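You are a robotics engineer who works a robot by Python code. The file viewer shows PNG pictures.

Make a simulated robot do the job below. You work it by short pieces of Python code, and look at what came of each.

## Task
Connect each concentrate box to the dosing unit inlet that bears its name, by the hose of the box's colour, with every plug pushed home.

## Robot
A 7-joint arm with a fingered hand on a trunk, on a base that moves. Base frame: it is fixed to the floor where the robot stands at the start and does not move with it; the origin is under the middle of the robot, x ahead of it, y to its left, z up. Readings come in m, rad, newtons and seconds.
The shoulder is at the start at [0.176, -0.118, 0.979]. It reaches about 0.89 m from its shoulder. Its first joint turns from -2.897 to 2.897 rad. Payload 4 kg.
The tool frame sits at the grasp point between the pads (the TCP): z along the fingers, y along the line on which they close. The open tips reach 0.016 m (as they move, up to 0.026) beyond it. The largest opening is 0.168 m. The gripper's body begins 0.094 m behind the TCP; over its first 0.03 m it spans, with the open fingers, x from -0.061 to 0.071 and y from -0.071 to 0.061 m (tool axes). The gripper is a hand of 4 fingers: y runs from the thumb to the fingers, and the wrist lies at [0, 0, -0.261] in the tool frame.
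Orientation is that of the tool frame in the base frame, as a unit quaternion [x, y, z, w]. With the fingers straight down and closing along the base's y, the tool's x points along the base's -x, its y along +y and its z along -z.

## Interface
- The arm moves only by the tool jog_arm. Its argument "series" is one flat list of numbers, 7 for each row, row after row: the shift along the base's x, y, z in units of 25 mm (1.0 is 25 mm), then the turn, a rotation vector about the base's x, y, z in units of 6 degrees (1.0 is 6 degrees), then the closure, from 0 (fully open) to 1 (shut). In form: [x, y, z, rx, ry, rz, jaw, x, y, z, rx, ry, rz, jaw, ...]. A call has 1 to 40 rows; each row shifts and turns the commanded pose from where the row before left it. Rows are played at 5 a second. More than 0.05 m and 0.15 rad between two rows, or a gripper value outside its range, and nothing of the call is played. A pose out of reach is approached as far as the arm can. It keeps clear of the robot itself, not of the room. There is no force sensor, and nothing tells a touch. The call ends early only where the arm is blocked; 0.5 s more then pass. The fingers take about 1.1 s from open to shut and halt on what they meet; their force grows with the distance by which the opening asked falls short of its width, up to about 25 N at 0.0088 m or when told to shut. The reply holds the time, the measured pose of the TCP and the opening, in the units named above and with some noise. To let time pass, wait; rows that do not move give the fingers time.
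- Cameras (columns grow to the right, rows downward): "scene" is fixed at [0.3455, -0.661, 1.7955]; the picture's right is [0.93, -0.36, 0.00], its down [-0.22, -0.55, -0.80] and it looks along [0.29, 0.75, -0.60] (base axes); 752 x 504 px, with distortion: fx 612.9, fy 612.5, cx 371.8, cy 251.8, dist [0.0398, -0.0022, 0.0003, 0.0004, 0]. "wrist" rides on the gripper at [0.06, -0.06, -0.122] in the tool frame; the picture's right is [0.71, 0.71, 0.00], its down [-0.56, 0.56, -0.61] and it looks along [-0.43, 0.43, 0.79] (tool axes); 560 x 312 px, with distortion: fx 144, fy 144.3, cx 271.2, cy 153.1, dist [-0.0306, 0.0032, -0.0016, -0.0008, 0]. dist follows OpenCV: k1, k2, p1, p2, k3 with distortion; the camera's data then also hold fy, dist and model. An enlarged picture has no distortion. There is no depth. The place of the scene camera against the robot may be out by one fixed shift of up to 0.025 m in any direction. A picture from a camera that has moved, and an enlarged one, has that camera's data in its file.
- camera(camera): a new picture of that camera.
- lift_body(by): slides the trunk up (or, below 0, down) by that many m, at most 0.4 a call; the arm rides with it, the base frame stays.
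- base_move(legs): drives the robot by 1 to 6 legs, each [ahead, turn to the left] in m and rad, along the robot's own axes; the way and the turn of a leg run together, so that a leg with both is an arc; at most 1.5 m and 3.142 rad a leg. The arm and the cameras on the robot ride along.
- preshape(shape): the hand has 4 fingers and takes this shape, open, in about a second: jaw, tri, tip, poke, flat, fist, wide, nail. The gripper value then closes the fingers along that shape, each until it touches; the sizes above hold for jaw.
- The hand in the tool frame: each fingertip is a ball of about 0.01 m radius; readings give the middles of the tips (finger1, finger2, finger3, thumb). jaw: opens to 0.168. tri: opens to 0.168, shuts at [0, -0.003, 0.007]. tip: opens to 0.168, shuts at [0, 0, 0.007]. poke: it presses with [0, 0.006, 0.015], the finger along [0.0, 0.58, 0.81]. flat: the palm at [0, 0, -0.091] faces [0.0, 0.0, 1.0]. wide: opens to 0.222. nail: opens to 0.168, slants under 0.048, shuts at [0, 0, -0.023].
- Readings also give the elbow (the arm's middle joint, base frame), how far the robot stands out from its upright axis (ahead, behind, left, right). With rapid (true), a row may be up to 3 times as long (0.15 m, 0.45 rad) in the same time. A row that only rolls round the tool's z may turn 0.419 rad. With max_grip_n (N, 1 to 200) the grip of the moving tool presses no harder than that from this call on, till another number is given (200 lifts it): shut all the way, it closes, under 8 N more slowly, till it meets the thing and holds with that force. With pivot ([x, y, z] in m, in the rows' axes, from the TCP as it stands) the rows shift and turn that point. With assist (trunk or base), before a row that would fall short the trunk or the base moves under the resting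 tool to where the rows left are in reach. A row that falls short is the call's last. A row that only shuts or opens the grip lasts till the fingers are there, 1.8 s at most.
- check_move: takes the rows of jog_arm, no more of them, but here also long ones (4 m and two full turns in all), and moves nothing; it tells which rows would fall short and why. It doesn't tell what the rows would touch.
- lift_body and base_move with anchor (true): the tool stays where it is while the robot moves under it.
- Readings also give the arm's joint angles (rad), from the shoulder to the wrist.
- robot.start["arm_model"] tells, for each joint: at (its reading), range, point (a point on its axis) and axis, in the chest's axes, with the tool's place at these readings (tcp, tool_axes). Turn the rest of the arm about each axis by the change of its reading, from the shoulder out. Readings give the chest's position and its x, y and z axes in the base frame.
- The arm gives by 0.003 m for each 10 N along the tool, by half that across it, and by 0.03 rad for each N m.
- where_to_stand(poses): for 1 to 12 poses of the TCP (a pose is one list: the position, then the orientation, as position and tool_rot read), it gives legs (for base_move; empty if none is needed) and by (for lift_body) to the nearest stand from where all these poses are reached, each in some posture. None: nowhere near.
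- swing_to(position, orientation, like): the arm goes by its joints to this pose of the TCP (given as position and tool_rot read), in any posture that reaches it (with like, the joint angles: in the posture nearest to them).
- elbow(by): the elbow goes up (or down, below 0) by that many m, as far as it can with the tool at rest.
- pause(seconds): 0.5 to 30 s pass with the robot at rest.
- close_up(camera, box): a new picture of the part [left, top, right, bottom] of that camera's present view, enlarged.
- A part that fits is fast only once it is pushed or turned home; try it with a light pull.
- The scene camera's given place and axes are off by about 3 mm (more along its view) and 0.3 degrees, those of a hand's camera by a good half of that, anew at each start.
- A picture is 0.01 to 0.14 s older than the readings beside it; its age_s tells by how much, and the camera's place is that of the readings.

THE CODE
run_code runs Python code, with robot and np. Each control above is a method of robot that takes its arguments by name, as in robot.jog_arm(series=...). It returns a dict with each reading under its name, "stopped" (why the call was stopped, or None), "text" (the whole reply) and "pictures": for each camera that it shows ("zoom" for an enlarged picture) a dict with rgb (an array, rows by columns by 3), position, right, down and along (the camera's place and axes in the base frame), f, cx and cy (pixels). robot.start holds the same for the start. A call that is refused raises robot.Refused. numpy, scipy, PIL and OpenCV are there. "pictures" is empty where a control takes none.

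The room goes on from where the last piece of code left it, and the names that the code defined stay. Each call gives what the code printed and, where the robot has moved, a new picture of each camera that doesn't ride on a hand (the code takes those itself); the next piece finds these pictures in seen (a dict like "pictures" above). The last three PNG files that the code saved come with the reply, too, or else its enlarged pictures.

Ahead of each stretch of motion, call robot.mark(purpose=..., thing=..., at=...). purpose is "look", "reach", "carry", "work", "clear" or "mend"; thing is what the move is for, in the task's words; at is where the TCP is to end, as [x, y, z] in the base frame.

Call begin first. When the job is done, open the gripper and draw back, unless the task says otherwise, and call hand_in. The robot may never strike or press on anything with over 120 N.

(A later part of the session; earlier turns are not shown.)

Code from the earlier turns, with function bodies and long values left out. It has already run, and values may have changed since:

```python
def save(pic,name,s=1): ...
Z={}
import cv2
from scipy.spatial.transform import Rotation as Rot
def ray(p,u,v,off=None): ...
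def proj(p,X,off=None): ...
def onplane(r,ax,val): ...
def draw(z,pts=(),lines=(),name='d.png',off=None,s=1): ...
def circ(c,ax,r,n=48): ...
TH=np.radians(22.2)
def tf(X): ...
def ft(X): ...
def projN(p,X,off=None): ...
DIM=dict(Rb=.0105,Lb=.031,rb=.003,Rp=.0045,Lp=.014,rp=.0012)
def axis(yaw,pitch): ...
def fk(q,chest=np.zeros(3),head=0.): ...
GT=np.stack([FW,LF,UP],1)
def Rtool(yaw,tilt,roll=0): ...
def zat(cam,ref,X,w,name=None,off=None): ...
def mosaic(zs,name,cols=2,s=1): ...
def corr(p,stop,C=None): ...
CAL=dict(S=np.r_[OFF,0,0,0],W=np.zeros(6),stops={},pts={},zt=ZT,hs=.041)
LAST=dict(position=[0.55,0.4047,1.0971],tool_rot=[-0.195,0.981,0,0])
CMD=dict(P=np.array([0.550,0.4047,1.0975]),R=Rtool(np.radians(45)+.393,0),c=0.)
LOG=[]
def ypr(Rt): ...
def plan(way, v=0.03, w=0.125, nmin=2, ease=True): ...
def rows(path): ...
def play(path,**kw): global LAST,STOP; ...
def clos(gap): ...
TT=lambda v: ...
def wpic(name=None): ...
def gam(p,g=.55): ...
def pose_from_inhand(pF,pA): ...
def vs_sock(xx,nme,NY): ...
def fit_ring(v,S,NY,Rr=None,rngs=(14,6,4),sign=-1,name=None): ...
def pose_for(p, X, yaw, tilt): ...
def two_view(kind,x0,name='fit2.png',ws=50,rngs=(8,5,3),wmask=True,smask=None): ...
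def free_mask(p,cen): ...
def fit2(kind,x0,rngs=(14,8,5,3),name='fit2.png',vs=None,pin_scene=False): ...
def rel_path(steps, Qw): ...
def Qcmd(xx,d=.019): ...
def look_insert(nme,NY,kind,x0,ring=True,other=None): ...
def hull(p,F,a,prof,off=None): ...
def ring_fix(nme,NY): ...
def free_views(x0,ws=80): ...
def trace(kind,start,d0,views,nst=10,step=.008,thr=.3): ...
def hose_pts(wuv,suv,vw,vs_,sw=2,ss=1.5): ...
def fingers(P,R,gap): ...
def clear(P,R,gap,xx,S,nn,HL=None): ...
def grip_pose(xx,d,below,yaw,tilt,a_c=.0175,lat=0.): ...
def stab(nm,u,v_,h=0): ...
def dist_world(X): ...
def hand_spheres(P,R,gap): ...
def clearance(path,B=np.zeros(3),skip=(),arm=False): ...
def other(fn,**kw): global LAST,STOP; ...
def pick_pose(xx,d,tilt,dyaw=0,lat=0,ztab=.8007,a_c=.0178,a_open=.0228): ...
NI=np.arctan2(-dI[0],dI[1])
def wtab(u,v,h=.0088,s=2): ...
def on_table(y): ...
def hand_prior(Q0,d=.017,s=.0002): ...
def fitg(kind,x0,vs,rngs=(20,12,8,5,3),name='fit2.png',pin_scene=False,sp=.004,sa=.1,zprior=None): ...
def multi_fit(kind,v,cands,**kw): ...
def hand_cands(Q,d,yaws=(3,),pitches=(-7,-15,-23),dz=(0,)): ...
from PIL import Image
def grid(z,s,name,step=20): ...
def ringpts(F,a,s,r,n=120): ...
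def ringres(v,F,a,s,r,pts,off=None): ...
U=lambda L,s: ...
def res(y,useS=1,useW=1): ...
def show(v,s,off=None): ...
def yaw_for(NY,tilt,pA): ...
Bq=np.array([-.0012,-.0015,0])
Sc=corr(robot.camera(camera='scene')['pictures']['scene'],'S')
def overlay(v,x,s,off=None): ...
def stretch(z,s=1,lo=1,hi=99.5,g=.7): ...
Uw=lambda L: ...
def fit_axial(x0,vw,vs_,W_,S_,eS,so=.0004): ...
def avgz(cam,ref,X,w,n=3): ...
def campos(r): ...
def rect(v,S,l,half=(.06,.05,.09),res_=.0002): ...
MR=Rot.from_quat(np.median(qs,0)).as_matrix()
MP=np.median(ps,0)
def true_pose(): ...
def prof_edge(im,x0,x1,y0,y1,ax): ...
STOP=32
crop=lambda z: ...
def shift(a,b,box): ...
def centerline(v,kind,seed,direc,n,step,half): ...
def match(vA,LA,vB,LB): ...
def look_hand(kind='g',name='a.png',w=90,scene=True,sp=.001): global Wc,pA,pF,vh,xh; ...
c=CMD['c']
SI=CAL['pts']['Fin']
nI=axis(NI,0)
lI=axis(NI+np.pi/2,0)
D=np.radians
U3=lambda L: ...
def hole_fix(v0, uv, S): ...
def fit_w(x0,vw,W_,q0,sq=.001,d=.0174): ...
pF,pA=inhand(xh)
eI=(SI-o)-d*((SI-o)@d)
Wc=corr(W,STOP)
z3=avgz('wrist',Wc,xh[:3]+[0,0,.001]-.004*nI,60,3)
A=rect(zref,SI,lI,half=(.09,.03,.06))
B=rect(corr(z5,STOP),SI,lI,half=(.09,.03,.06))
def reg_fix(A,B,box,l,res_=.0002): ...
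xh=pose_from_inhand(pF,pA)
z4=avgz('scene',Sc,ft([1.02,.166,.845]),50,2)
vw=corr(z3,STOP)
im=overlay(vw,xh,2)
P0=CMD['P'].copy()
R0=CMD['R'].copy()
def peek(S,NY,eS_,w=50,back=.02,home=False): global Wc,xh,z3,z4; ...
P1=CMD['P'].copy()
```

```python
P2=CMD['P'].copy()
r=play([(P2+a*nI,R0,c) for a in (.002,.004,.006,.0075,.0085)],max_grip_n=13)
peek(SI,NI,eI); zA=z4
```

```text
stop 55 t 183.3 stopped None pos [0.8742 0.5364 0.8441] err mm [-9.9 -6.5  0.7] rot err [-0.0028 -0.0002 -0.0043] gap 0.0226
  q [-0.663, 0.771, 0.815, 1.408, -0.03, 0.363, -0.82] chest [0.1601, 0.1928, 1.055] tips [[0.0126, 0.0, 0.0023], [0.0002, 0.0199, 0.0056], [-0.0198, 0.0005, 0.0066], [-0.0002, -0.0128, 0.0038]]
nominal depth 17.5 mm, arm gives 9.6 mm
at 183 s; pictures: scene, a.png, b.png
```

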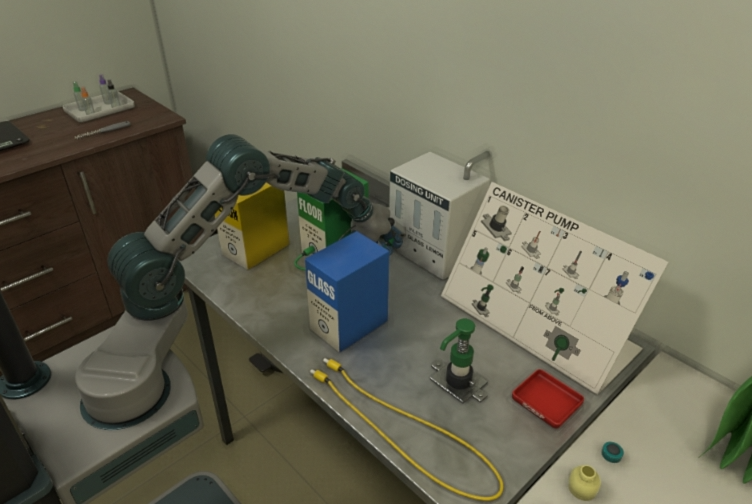

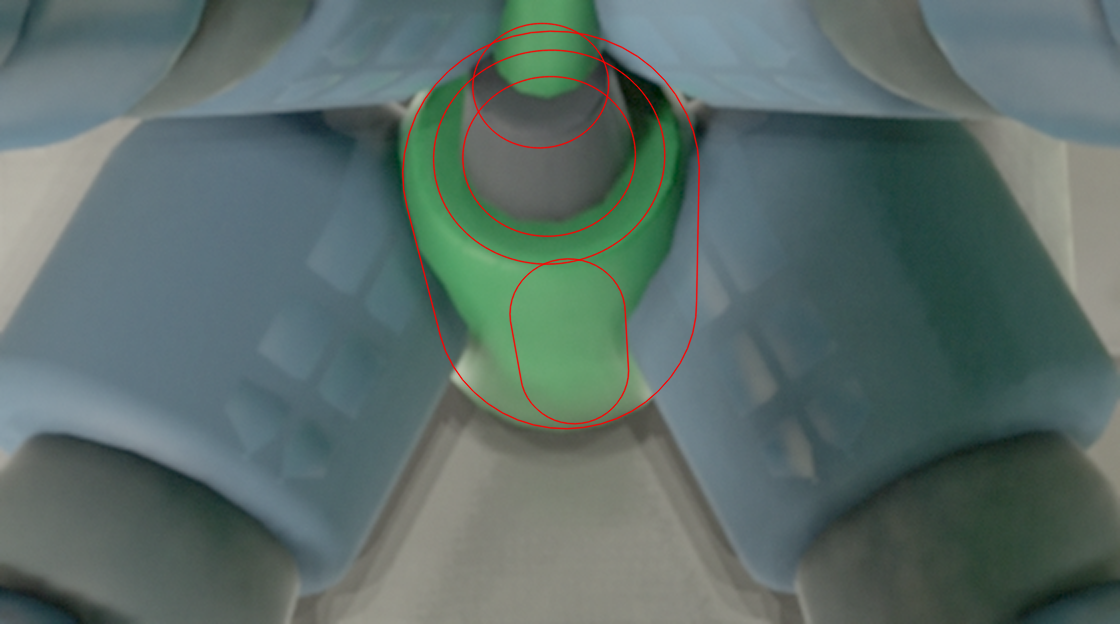

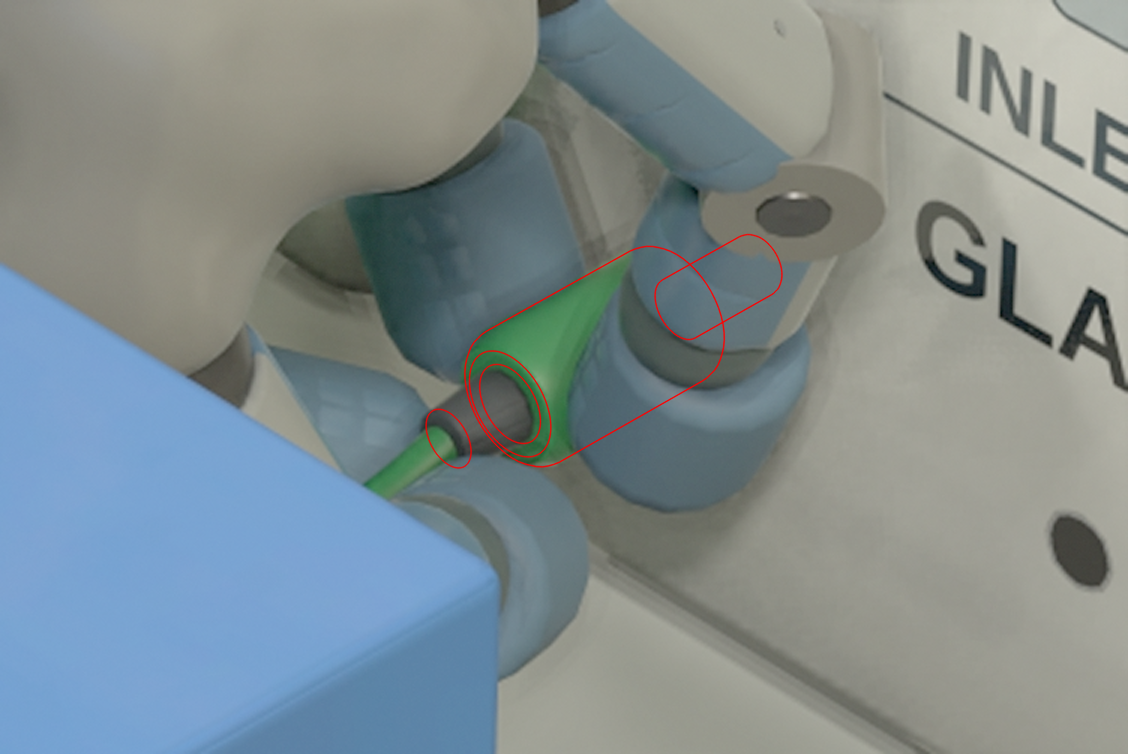

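```python
P3=CMD['P'].copy()
r=play([(P3+a*nI,R0,c) for a in (.001,.0018)],max_grip_n=13)
zB=avgz('scene',Sc,SI-.02*nI,50,2)
bx=(300,232,365,300); sh,sc_=shift(zA,zB,bx); print('plug',sh,sc_,'finger',shift(zA,zB,(480,110,580,170)))
if np.linalg.norm(sh)<1.3:
    P4=CMD['P'].copy()
    r=play([(P4-a*nI,R0,c) for a in (.003,.006,.009,.0115,.013)],max_grip_n=13)
    zC=avgz('scene',Sc,SI-.02*nI,50,2); print('pull: plug',shift(zB,zC,bx),'finger',shift(zB,zC,(480,110,580,170)),(np.array(r['position'])-CMD['P']-Bq)@nI)
    mosaic([overlay(corr(z_,'S'),np.r_[SI+.0005*nI,NI,0],1,eI) for z_ in (zB,zC)],'b.png',2)
```

```text
stop 56 t 183.9 stopped None pos [0.8745 0.5365 0.8441] err mm [-11.3  -7.    0.7] rot err [-0.001   0.001  -0.0017] gap 0.0227
  q [-0.661, 0.768, 0.817, 1.405, -0.03, 0.367, -0.819] chest [0.1598, 0.1927, 1.055] tips [[0.0126, 0.0, 0.0023], [0.0002, 0.0199, 0.0056], [-0.0198, 0.0005, 0.0066], [0.0006, -0.0129, 0.0037]]
plug [0.5 0. ] 0.996 finger (array([ 2.  , -0.75]), 0.994)
stop 57 t 185.4 stopped None pos [0.8734 0.5372 0.844 ] err mm [-0.3 -1.5  0.6] rot err [ 0.0047 -0.009   0.0004] gap 0.0226
  q [-0.724, 0.852, 0.833, 1.396, -0.044, 0.347, -0.834] chest [0.1618, 0.1933, 1.0614] tips [[0.0126, 0.0, 0.0023], [-0.0003, 0.0186, 0.0063], [-0.0212, 0.0, 0.0064], [0.0002, -0.0134, 0.0032]]
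pull: plug (array([ 0.5, -1.5]), 0.971) finger (array([-8.75,  2.75]), 0.992) 0.0008468925096463325
at 185 s; pictures: scene, b.png
```

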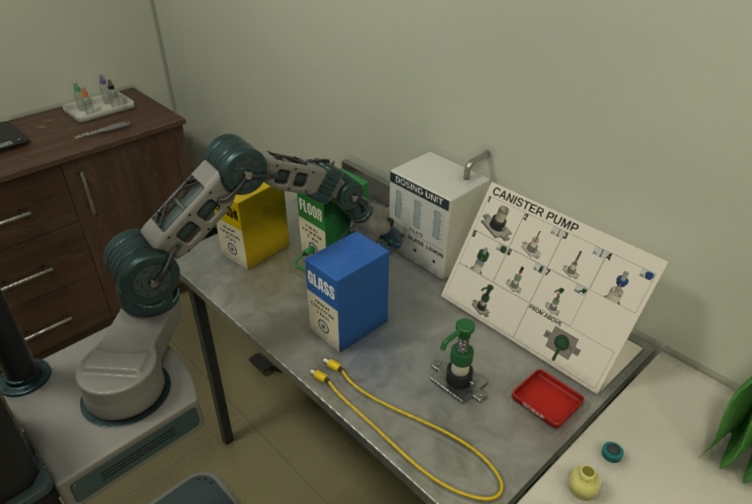

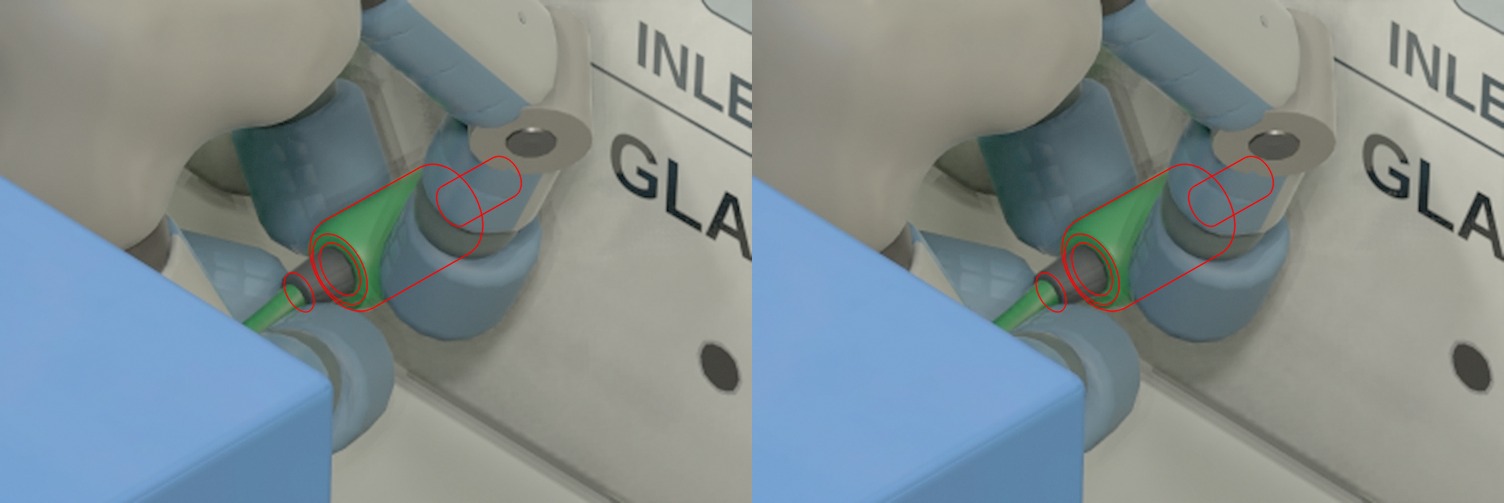

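```python
zy=corr(avgz('scene',Sc,ft([.65,-.27,.8]),230,2),'S'); save(gam(zy,.8),'a.png',1.5)
zp=corr(avgz('scene',Sc,ft([.632,-.045,.81]),70,2),'S')
ys=[]
for F_ in ((.607,-.02),(.648,-.017)):
    X=ft([*F_,.8094]); v=corr(avgz('scene',Sc,X-.008*axis(TH+D(100),0),36,2),'S')
    x_=multi_fit('y',v,[np.r_[X,TH+D(h),0] for h in (95,105)],zprior=on_table); ys.append(x_); print(tf(x_[:3]),np.degrees(x_[3]-TH))
e2=ys[1][:3]-.042*axis(*ys[1][3:]); e1=ys[0][:3]-.042*axis(*ys[0][3:])
Ly=centerline(zy,'y',proj(zy,e2),proj(zy,e2-.01*axis(TH+D(85),0))-proj(zy,e2),400,6,9)
k=np.argmin(np.linalg.norm(Ly[30:]-proj(zy,e1),axis=1))+30; Ly=Ly[:k+1]
Hy=np.array([onplane(ray(zy,*p),2,.8035) for p in Ly]); print('length',np.linalg.norm(np.diff(Hy,axis=0),axis=1).sum()+.008); print(np.array([tf(h) for h in Hy[::4]])[:,:2].round(3).tolist())
save(gam(zp,.8),'b.png',1.3)
```

```text
fit [0.5679 0.2042 0.8191] [138.8  21.6] [143, 41]
[ 0.603  -0.0255  0.8191] 116.62128328795575
fit [0.6093 0.2273 0.8095] [122.1  -0.2] [188, 100]
[ 0.6501 -0.0198  0.8095] 99.93358866195196
length 0.8462088485853799
[[0.657, -0.058], [0.652, -0.076], [0.65, -0.094], [0.65, -0.112], [0.652, -0.128], [0.654, -0.144], [0.658, -0.16], [0.661, -0.175], [0.665, -0.19], [0.669, -0.204], [0.673, -0.219], [0.678, -0.233], [0.682, -0.247], [0.686, -0.261], [0.69, -0.275], [0.694, -0.288], [0.698, -0.302], [0.701, -0.316], [0.704, -0.33], [0.706, -0.343], [0.707, -0.357], [0.707, -0.371], [0.707, -0.384], [0.706, -0.398], [0.703, -0.411], [0.7, -0.424], [0.694, -0.437], [0.685, -0.448], [0.671, -0.454], [0.657, -0.452], [0.646, -0.445], [0.637, -0.435], [0.631, -0.425], [0.625, -0.414], [0.62, -0.402], [0.616, -0.39], [0.613, -0.378], [0.61, -0.365], [0.608, -0.353], [0.607, -0.339], [0.606, -0.326], [0.605, -0.312], [0.605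, -0.298], [0.606, -0.284], [0.606, -0.269], [0.607, -0.255], [0.607, -0.24], [0.608, -0.225], [0.608, -0.209], [0.609, -0.194], [0.609, -0.178], [0.609, -0.162], [0.61, -0.145], [0.61, -0.129], [0.611, -0.112], [0.612, -0.094], [0.614, -0.076]]
at 185 s; pictures: a.png, fit2.png, b.png
```

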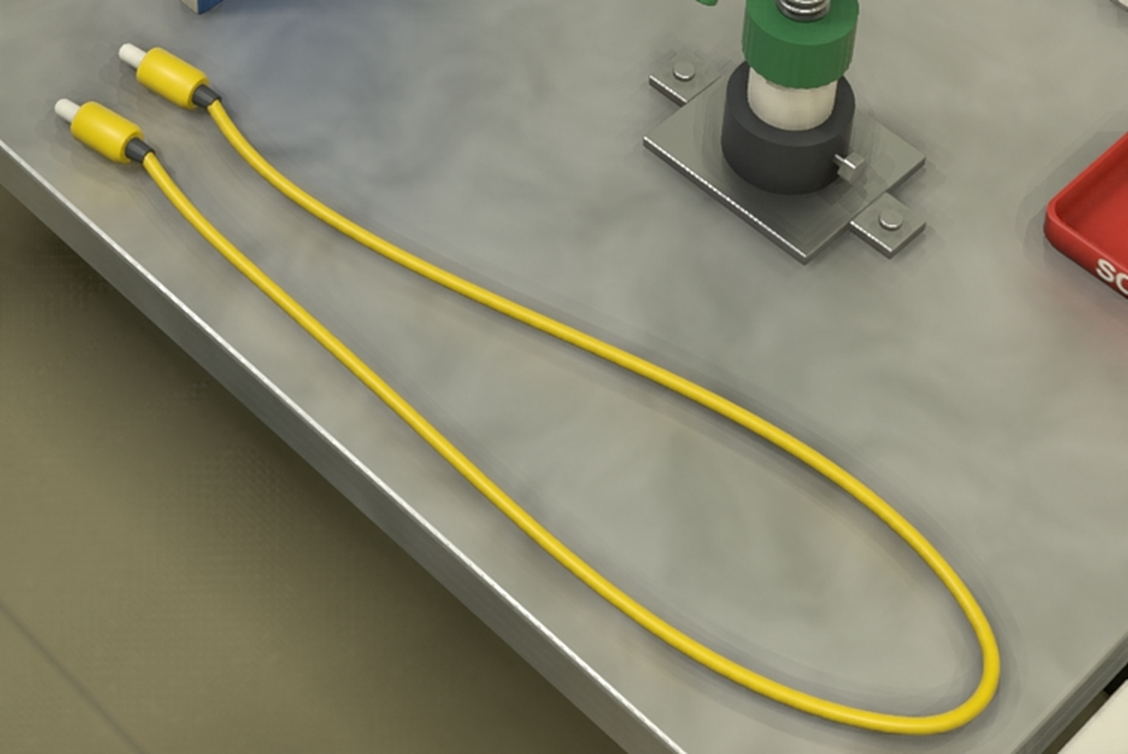

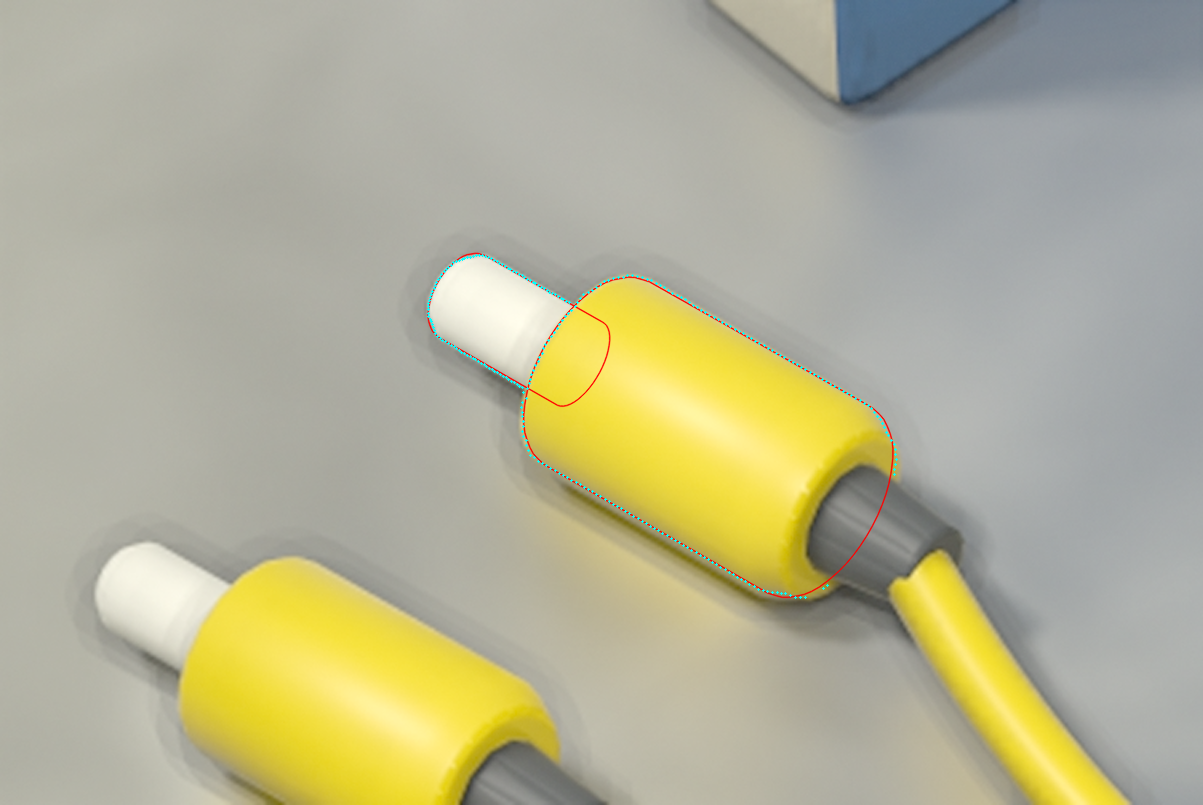

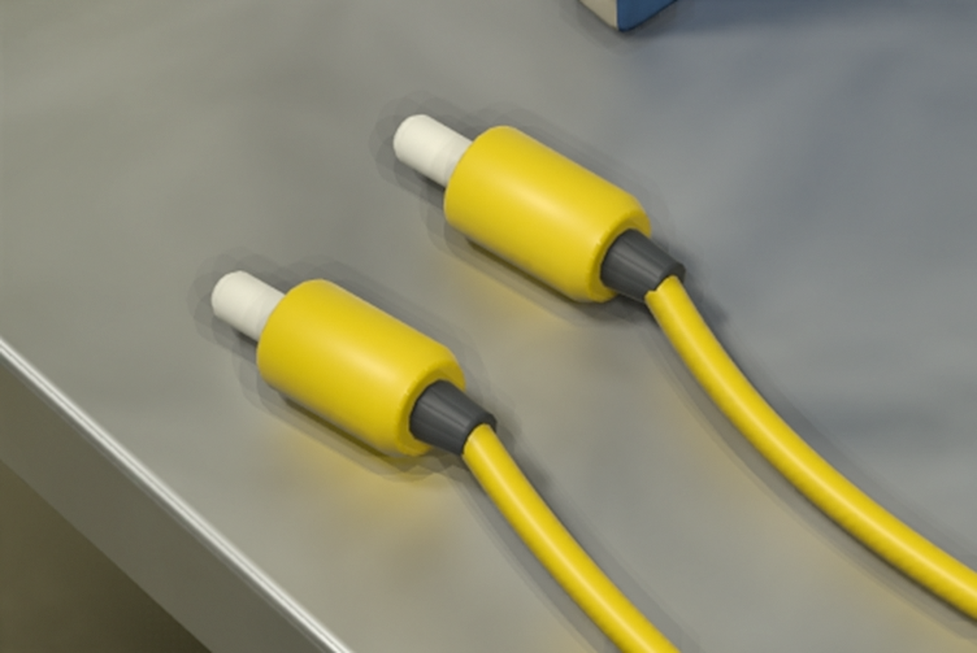

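```python
L29=[l for l in LOG if l[0]==29][0]; P_,R_=L29[3],L29[4]; v=corr(Z['s29'],'S')
def boxlines(P,R,h=.011,z0=-.03,z1=0,rot=45):
    A=R@MR@Rot.from_euler('z',rot,degrees=True).as_matrix(); o=P+R@MP
    C=lambda x,y,z:o+A@np.array([x,y,z]); L=[]
    for z in (z0,z1): L.append([C(-h,-h,z),C(h,-h,z),C(h,h,z),C(-h,h,z),C(-h,-h,z)])
    for x,y in ((-h,-h),(h,-h),(h,h),(-h,h)): L.append([C(x,y,z0),C(x,y,z1)])
    return L
lines=[(l,(255,0,0)) for l in boxlines(P_,R_,.011,-.026,-.004,45)]
for s_,r_ in ((.17,.036),(.19,.04),(.21,.04)): lines.append((circ(P_+R_@[0,0,-s_],R_[:,2],r_),(0,255,255)))
draw(gam(v,.8),pts=[(P_+R_@MP,(0,0,255))],lines=lines,name='a.png',s=2)
P,R=true_pose(); z=corr(avgz('scene',Sc,P+R@[0,0,-.21],130,2),'S'); q=np.array(LAST['joint angles']); ch=np.array(LAST['chest position']); hd=np.arctan2(LAST['chest axes'][0][1],LAST['chest axes'][0][0]); J=fk(q,ch,hd)[2]
Wp=P+R@[0,0,-.261]; fa=(J[4]-J[3])/np.linalg.norm(J[4]-J[3]); a6=np.cross(fa,R[:,2]); a6/=np.linalg.norm(a6); print(tf(J[3]),tf(J[4]),tf(J[5]),tf(Wp),a6)
lines=[(circ(P+R@[0,0,-s_],R[:,2],r_),(0,255,255)) for s_,r_ in ((.17,.036),(.19,.04),(.21,.04))]+[(circ(Wp+k*lI,lI,.045),(255,0,0)) for k in (-.045,0,.045)]
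draw(gam(z,.7),lines=lines,name='b.png',s=2)
```

```text
[0.6234 0.2012 1.2113] [0.8113 0.1776 1.1103] [0.8704 0.1735 1.0646] [0.8713 0.174  1.0639] [-0.2199  0.9726  0.0751]
at 185 s; pictures: a.png, b.png
```

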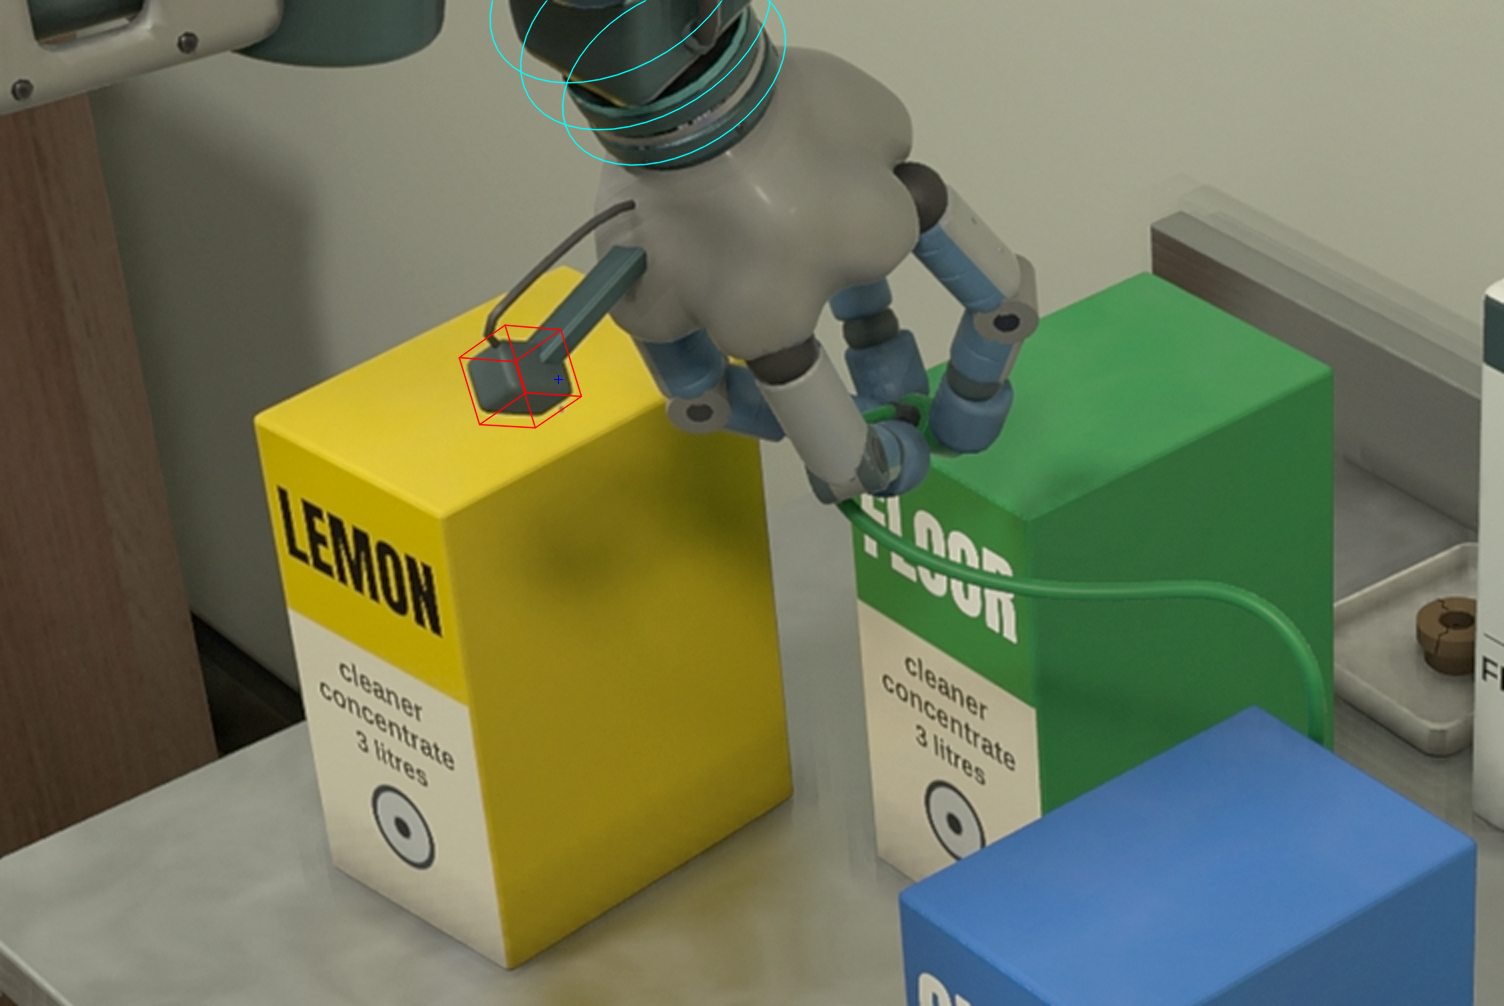

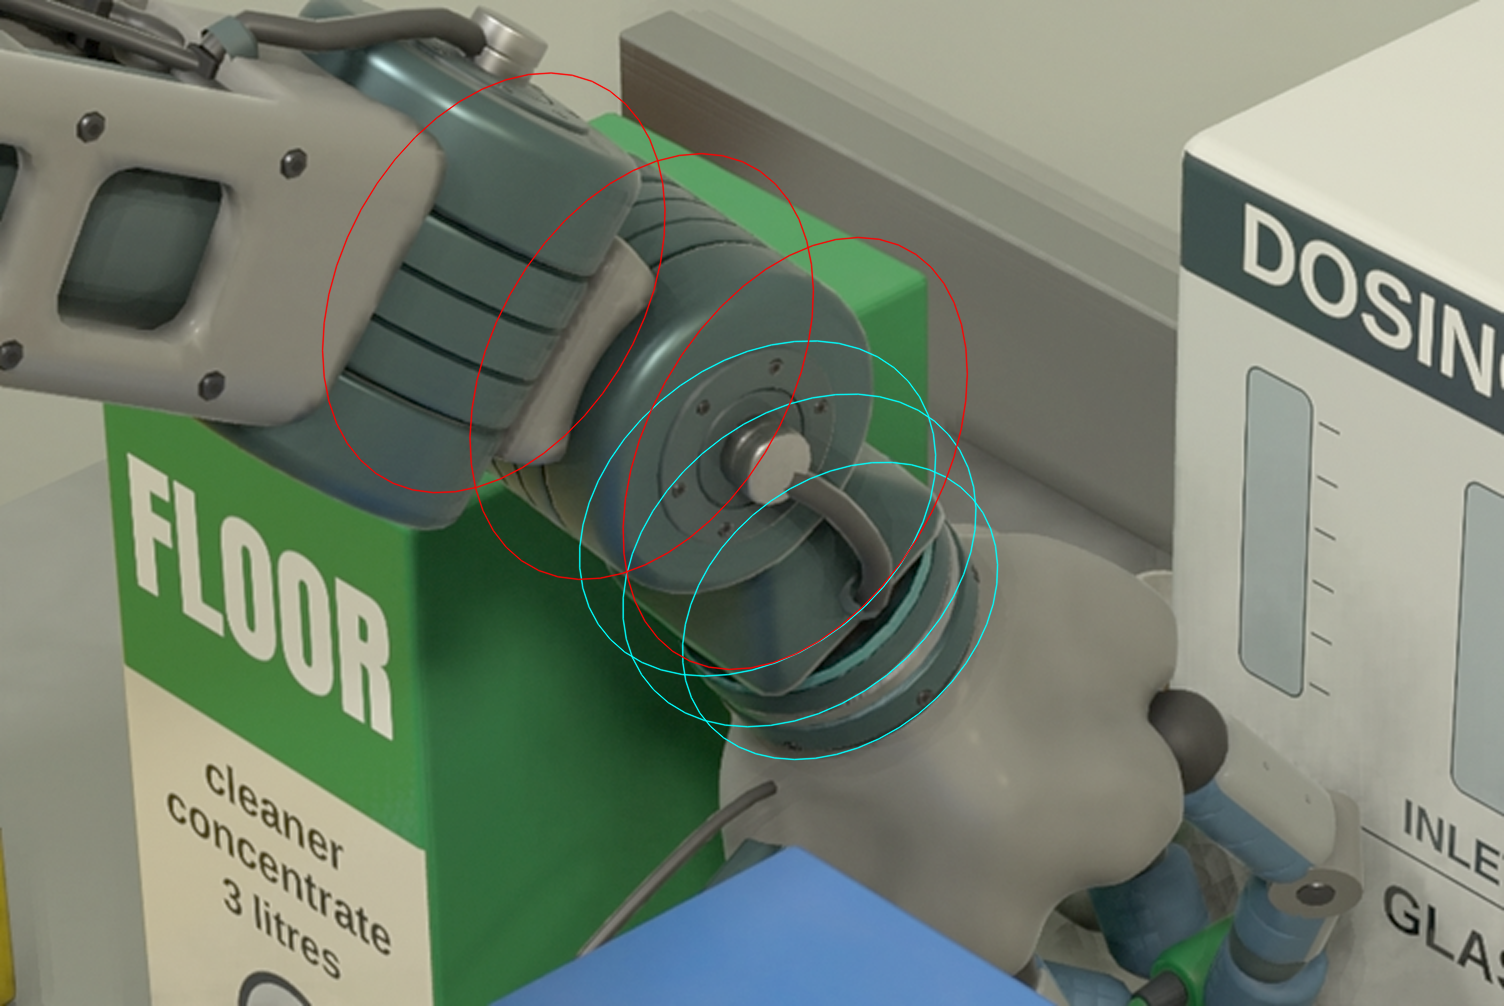

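```python
def hand_spheres(P,R,gap):
    t,m=fingers(P,R,gap); S=[('tip',q,.0105) for q in t]+[('mid',q,.013) for q in m]
    S+=[('knuckle',P+R@np.array([*d,-.112]),.022) for d in ([.04,0],[-.04,0],[0,.04],[0,-.04])]
    S+=[('palm',P+R@np.array([0,0,-.125]),.046),('cam',P+R@(MP-.015*MR[:,2]),.015),('wrist',P+R@np.array([0,0,-.261]),.052)]+[('j7',P+R@np.array([0,0,-s_]),.036) for s_ in (.17,.19,.21)]
    return S
GT_R=GT.copy(); GT_F=GT_R@np.diag([-1.,-1,1]); print(GT_F)
P5=CMD['P'].copy(); R0=CMD['R'].copy(); co_=clos(.042)
GT=GT_F; y0=ypr(R0); print(np.degrees(y0))
yh=TH+D(93)-2*np.pi; G=ft([.6505,-.112,.818])-Bq; cg=clos(.034)
robot.mark(purpose='clear',thing='green plug in the FLOOR inlet',at=[float(v) for v in ft([.92,.11,1.05])])
r=play([(P5-.0015*nI,R0,c),(P5-.0015*nI,R0,c),(P5-.002*nI,R0,co_),(P5-.003*nI,R0,co_)],max_grip_n=13)
way=[(ft([.992,.1665,.868]),y0[0],D(-31),co_),(ft([.968,.16,.95]),y0[0],D(-22),co_),(ft([.92,.11,1.05]),y0[0]-D(10),D(-10),cg)]
path=plan(way,v=.025,w=.12); clearance(path,Bq,arm=True); rc=robot.check_move(series=rows(path)); print(len(path),rc['text'][:40])
if r['finger_gap']>.035 and 'every row' in rc['text']:
    r=play(path)
    z4=avgz('scene',Sc,SI-.02*nI,50,2); Image.fromarray(overlay(corr(z4,'S'),np.r_[SI+.0005*nI,NI,0],1.5,eI)).save('b.png'); wpic('a.png')
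```

```text
[[ 0.7071 -0.7071  0.    ]
 [-0.7071 -0.7071  0.    ]
 [ 0.      0.     -1.    ]]
[-160.6418  -32.        0.    ]
stop 58 t 187.2 stopped None pos [0.8686 0.5356 0.8428] err mm [-2.3 -1.9 -0.6] rot err [ 0.0009 -0.0082 -0.0005] gap 0.0417
  q [-0.73, 0.859, 0.824, 1.41, -0.042, 0.342, -0.836] chest [0.1622, 0.1932, 1.0611] tips [[0.0299, -0.0003, 0.0074], [-0.0001, 0.0309, 0.007], [-0.0312, 0.0, 0.0072], [0.0004, -0.0309, 0.0068]]
clear mm: {'blue': (38, 'mid', 7), 'green': (9, 'mid', 0), 'du': (9, 'tip', 0), 'table': (23, 'tip', 0)} [-0.49  0.65  0.54  1.02  0.07  1.41 -0.79]
12 every row is in reach
fingertips at the 
stop 59 t 190.0 stopped None pos [0.809  0.4497 1.0514] err mm [-1.2  0.2  1.4] rot err [-0.003  -0.0042 -0.0008] gap 0.0345
  q [-0.49, 0.649, 0.534, 1.014, 0.087, 1.414, -0.805] chest [0.1618, 0.1941, 1.0575] tips [[0.0256, -0.0001, 0.0075], [0.0002, 0.0255, 0.0069], [-0.0276, 0.0001, 0.0067], [0.0001, -0.0274, 0.0071]]
at 190 s; pictures: scene, b.png, a.png
```

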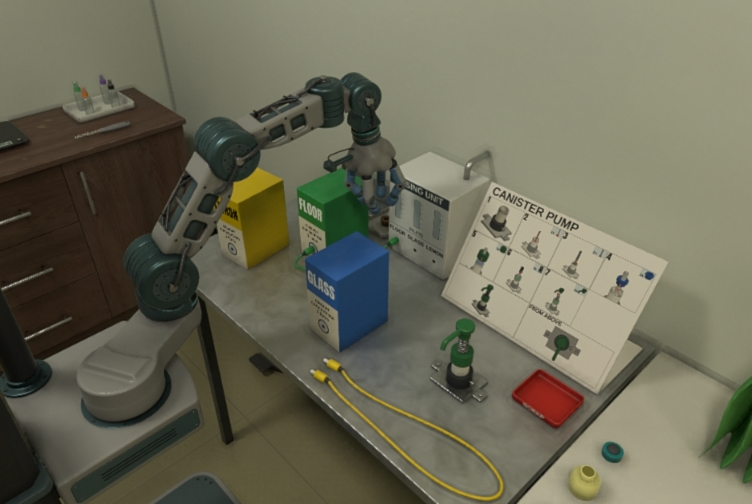

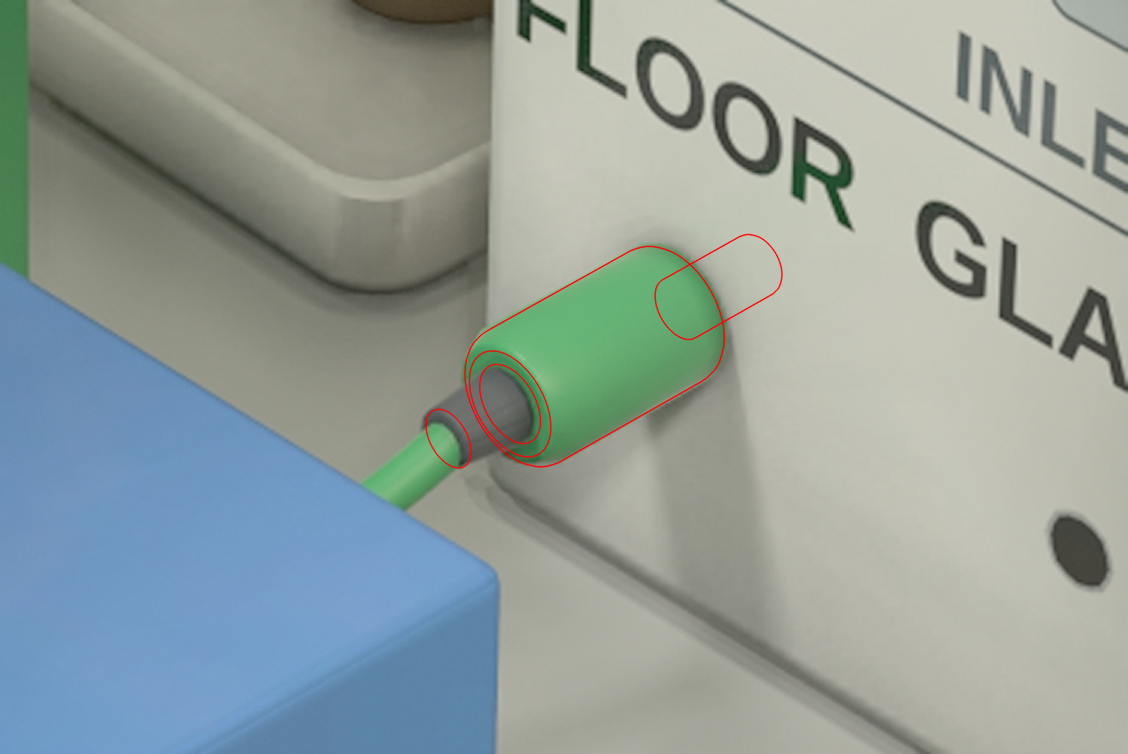

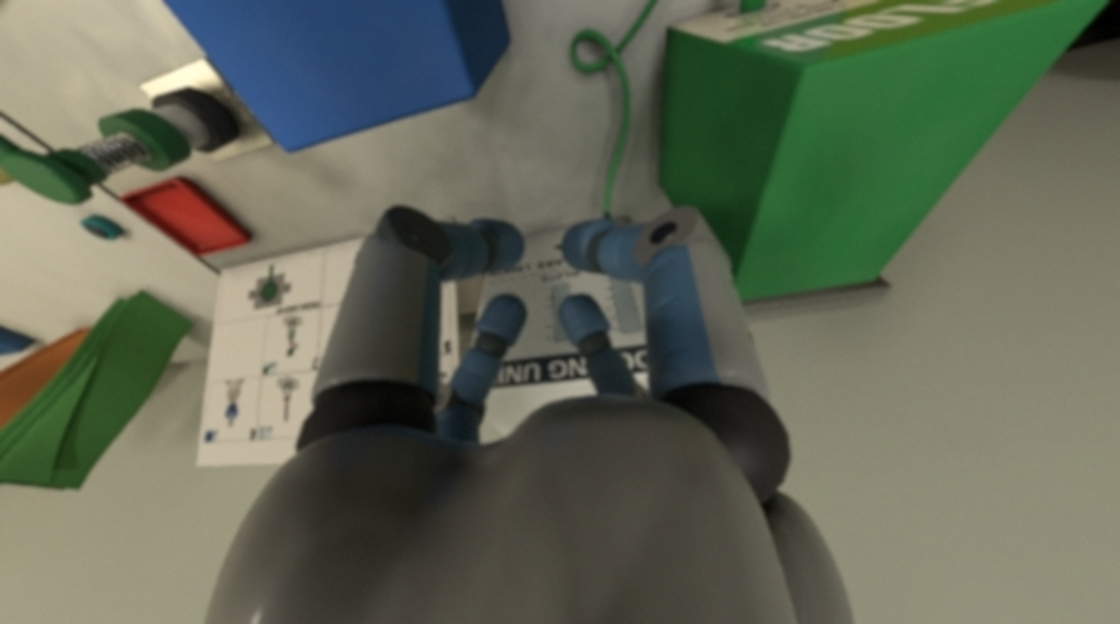

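```python
robot.mark(purpose='reach',thing='yellow hose behind its rear plug',at=[float(v) for v in G])
way=[(ft([.80,-.05,1.05]),y0[0]-D(45),D(-2),cg),(ft([.70,-.115,.95]),yh+D(8),0,cg),(G+[0,0,.035],yh,0,cg),(G,yh,0,cg)]
path=plan(way,v=.028,w=.13); clearance(path,Bq,arm=True); rc=robot.check_move(series=rows(path)); print(len(path),rc['text'][:40])
if 'every row' in rc['text']:
    # the last centimetres slowly
    k=[i for i,p in enumerate(path) if p[0][2]>G[2]+.03][-1]; Pk=path[k][0]; Rg=Rtool(yh,0)
    path=path[:k+1]+[(G+[0,0,h],Rg,cg) for h in (.02,.01,.004,0)]
    print([round(p[0][2],3) for p in path[-8:]])
    r=play(path,max_grip_n=4)
    W=wpic(); Wc=corr(W,STOP); z=zat('wrist',Wc,true_pose()[0],200); save(gam(z),'a.png',2)
    z4=zat('scene',Sc,ft([.65,-.08,.84]),130); save(gam(z4,.8),'b.png',1.3)
```

```text
clear mm: {'blue': (25, 'tip', 3), 'pump': (41, 'mid', 13), 'table': (-1, 'tip', 19)} [-0.61  1.56  0.58  1.79 -0.    0.78 -0.22]
20 every row is in reach
fingertips at the 
[np.float64(0.944), np.float64(0.921), np.float64(0.898), np.float64(0.873), np.float64(0.838), np.float64(0.828), np.float64(0.822), np.float64(0.818)]
stop 60 t 194.6 stopped None pos [0.6455 0.1432 0.8193] err mm [-0.3 -0.4  1.3] rot err [-0.0077 -0.003  -0.0026] gap 0.0347
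  q [-0.574, 1.524, 0.553, 1.826, 0.009, 0.759, -0.216] chest [0.1618, 0.1944, 1.0578] tips [[0.0256, -0.0001, 0.0075], [0.0002, 0.0255, 0.0069], [-0.0276, 0.0001, 0.0067], [0.0001, -0.0274, 0.0071]]
at 195 s; pictures: scene, a.png, b.png
```

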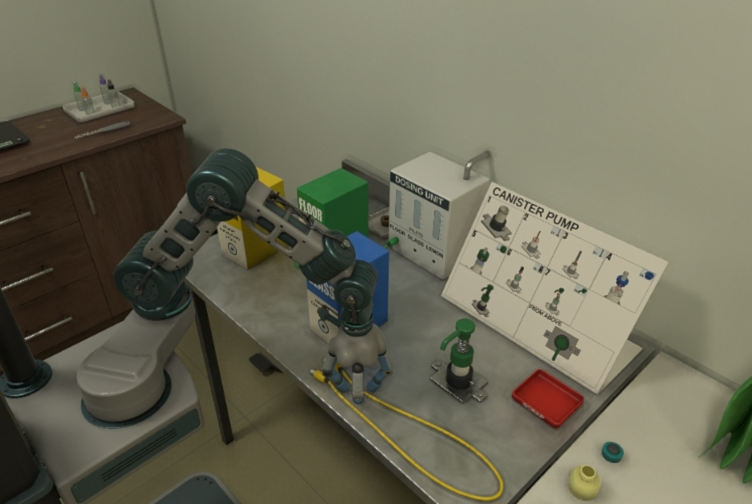

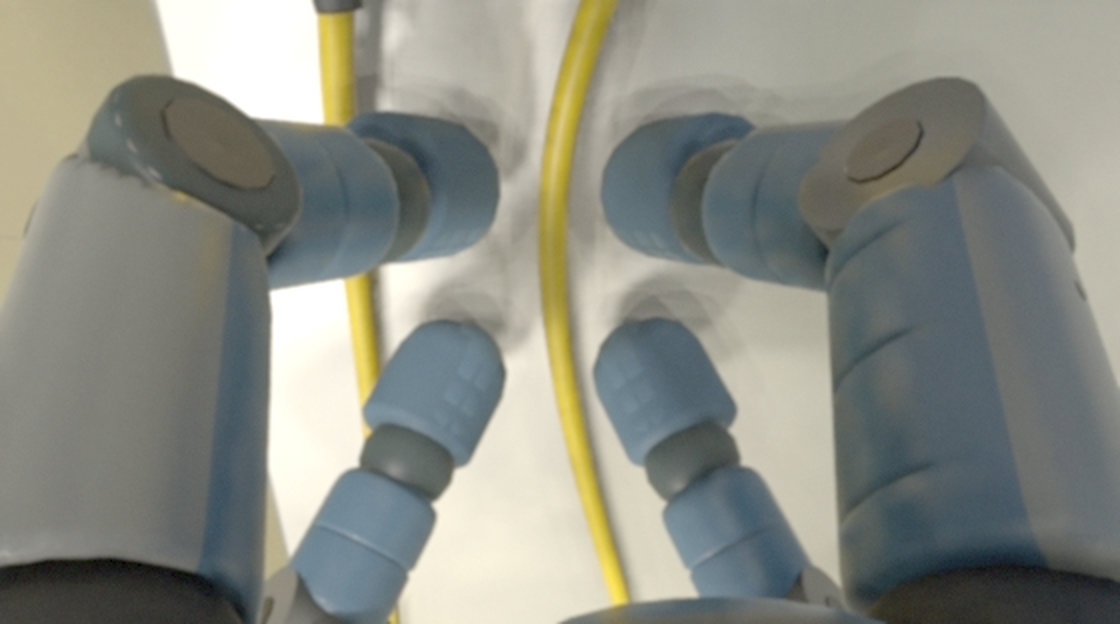

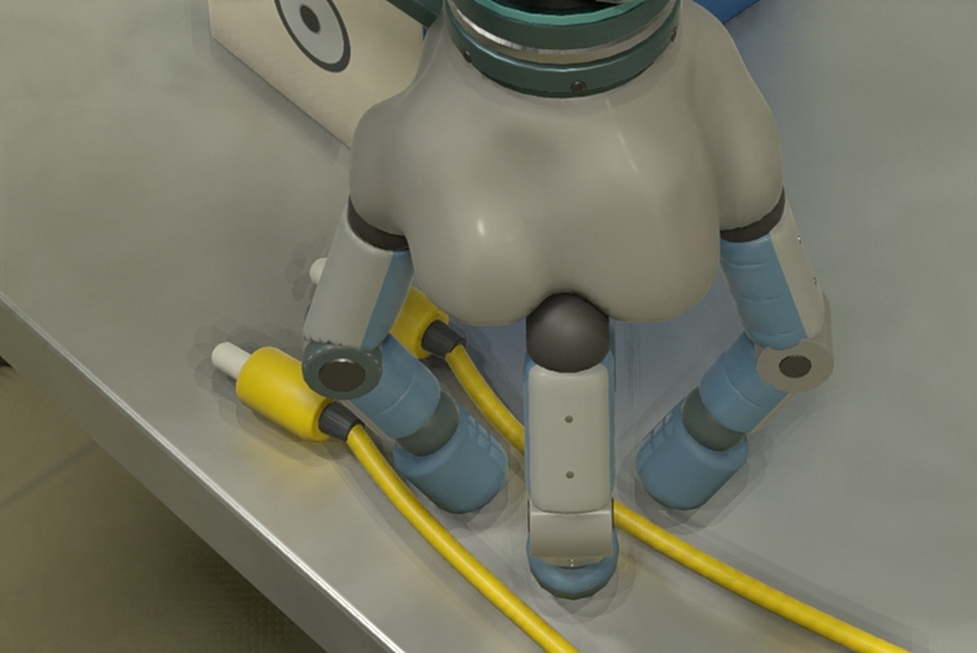

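```python
P6=CMD['P'].copy(); R6=CMD['R'].copy(); dv=ft([.008,-.043,0])-ft([0,0,0])
robot.mark(purpose='work',thing='draw the rear yellow plug away from the blue box',at=[float(v) for v in P6+dv])
r=play([(P6,R6,clos(.002))],max_grip_n=4)
r=play([(P6+dv*f_+[0,0,.0008],R6,clos(.002)) for f_ in (.12,.35,.6,.85,1)],max_grip_n=4)
z4=zat('scene',Sc,ft([.65,-.2,.82]),230); save(gam(z4,.8),'c.png',1.3)
P7=CMD['P'].copy(); cg=clos(.043)
robot.mark(purpose='reach',thing='rear yellow plug',at=[float(v) for v in ft([.664,-.098,.8185])])
path=[(P7+[0,0,.001],R6,clos(.02)),(P7+[0,0,.003],R6,cg)]+[(P7+[0,0,h]+a*axis(yh-.1,0),Rtool(yh+dy,D(1)),cg) for a,h,dy in ((.003,.008,.02),(.012,.015,.05),(.024,.019,.08),(.034,.02,.11),(.04,.02,.12))]
clearance(path,Bq,arm=True); r=play(path,max_grip_n=4)
W=wpic(); Wc=corr(W,STOP); z=zat('wrist',Wc,true_pose()[0]+.02*axis(yh,0),220); save(gam(z),'a.png',2)
z4=zat('scene',Sc,ft([.65,-.1,.84]),130); save(gam(z4,.8),'b.png',1.3)
```

```text
stop 61 t 196.1 stopped None pos [0.6451 0.143  0.8198] err mm [-0.7 -0.6  1.8] rot err [-0.0077 -0.003   0.0002] gap 0.0
  q [-0.576, 1.524, 0.55, 1.826, 0.009, 0.761, -0.216] chest [0.1617, 0.1945, 1.0579] tips [[0.0121, 0.0004, 0.0085], [0.0, 0.0117, 0.0102], [-0.0115, -0.0006, 0.009], [-0.0001, -0.0135, 0.0086]]
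stop 62 t 197.5 stopped None pos [0.6675 0.1066 0.821 ] err mm [-2.  -0.2  2.2] rot err [-0.0072 -0.0002  0.0002] gap 0.0
  q [-0.494, 1.485, 0.63, 1.682, 0.009, 0.827, -0.26] chest [0.1618, 0.1944, 1.0579] tips [[0.0095, 0.0, 0.0089], [0.0, 0.0111, 0.0098], [-0.0094, 0.0, 0.0087], [-0.0006, -0.0102, 0.0086]]
clear mm: {'blue': (34, 'cam', 6), 'pump': (45, 'mid', 1), 'table': (1, 'tip', 0)} [-0.56  1.51  0.55  1.75 -0.01  0.86 -0.32]
stop 63 t 199.4 stopped None pos [0.6537 0.1437 0.8379] err mm [-2.4 -0.8 -0.9] rot err [-0.0089 -0.0071 -0.0054] gap 0.0422
  q [-0.564, 1.506, 0.536, 1.772, -0.005, 0.843, -0.318] chest [0.1619, 0.1945, 1.0579] tips [[0.031, 0.0002, 0.0073], [0.0001, 0.0303, 0.0069], [-0.0305, -0.0001, 0.0075], [-0.0004, -0.0307, 0.0076]]
at 199 s; pictures: scene, c.png, a.png, b.png
```

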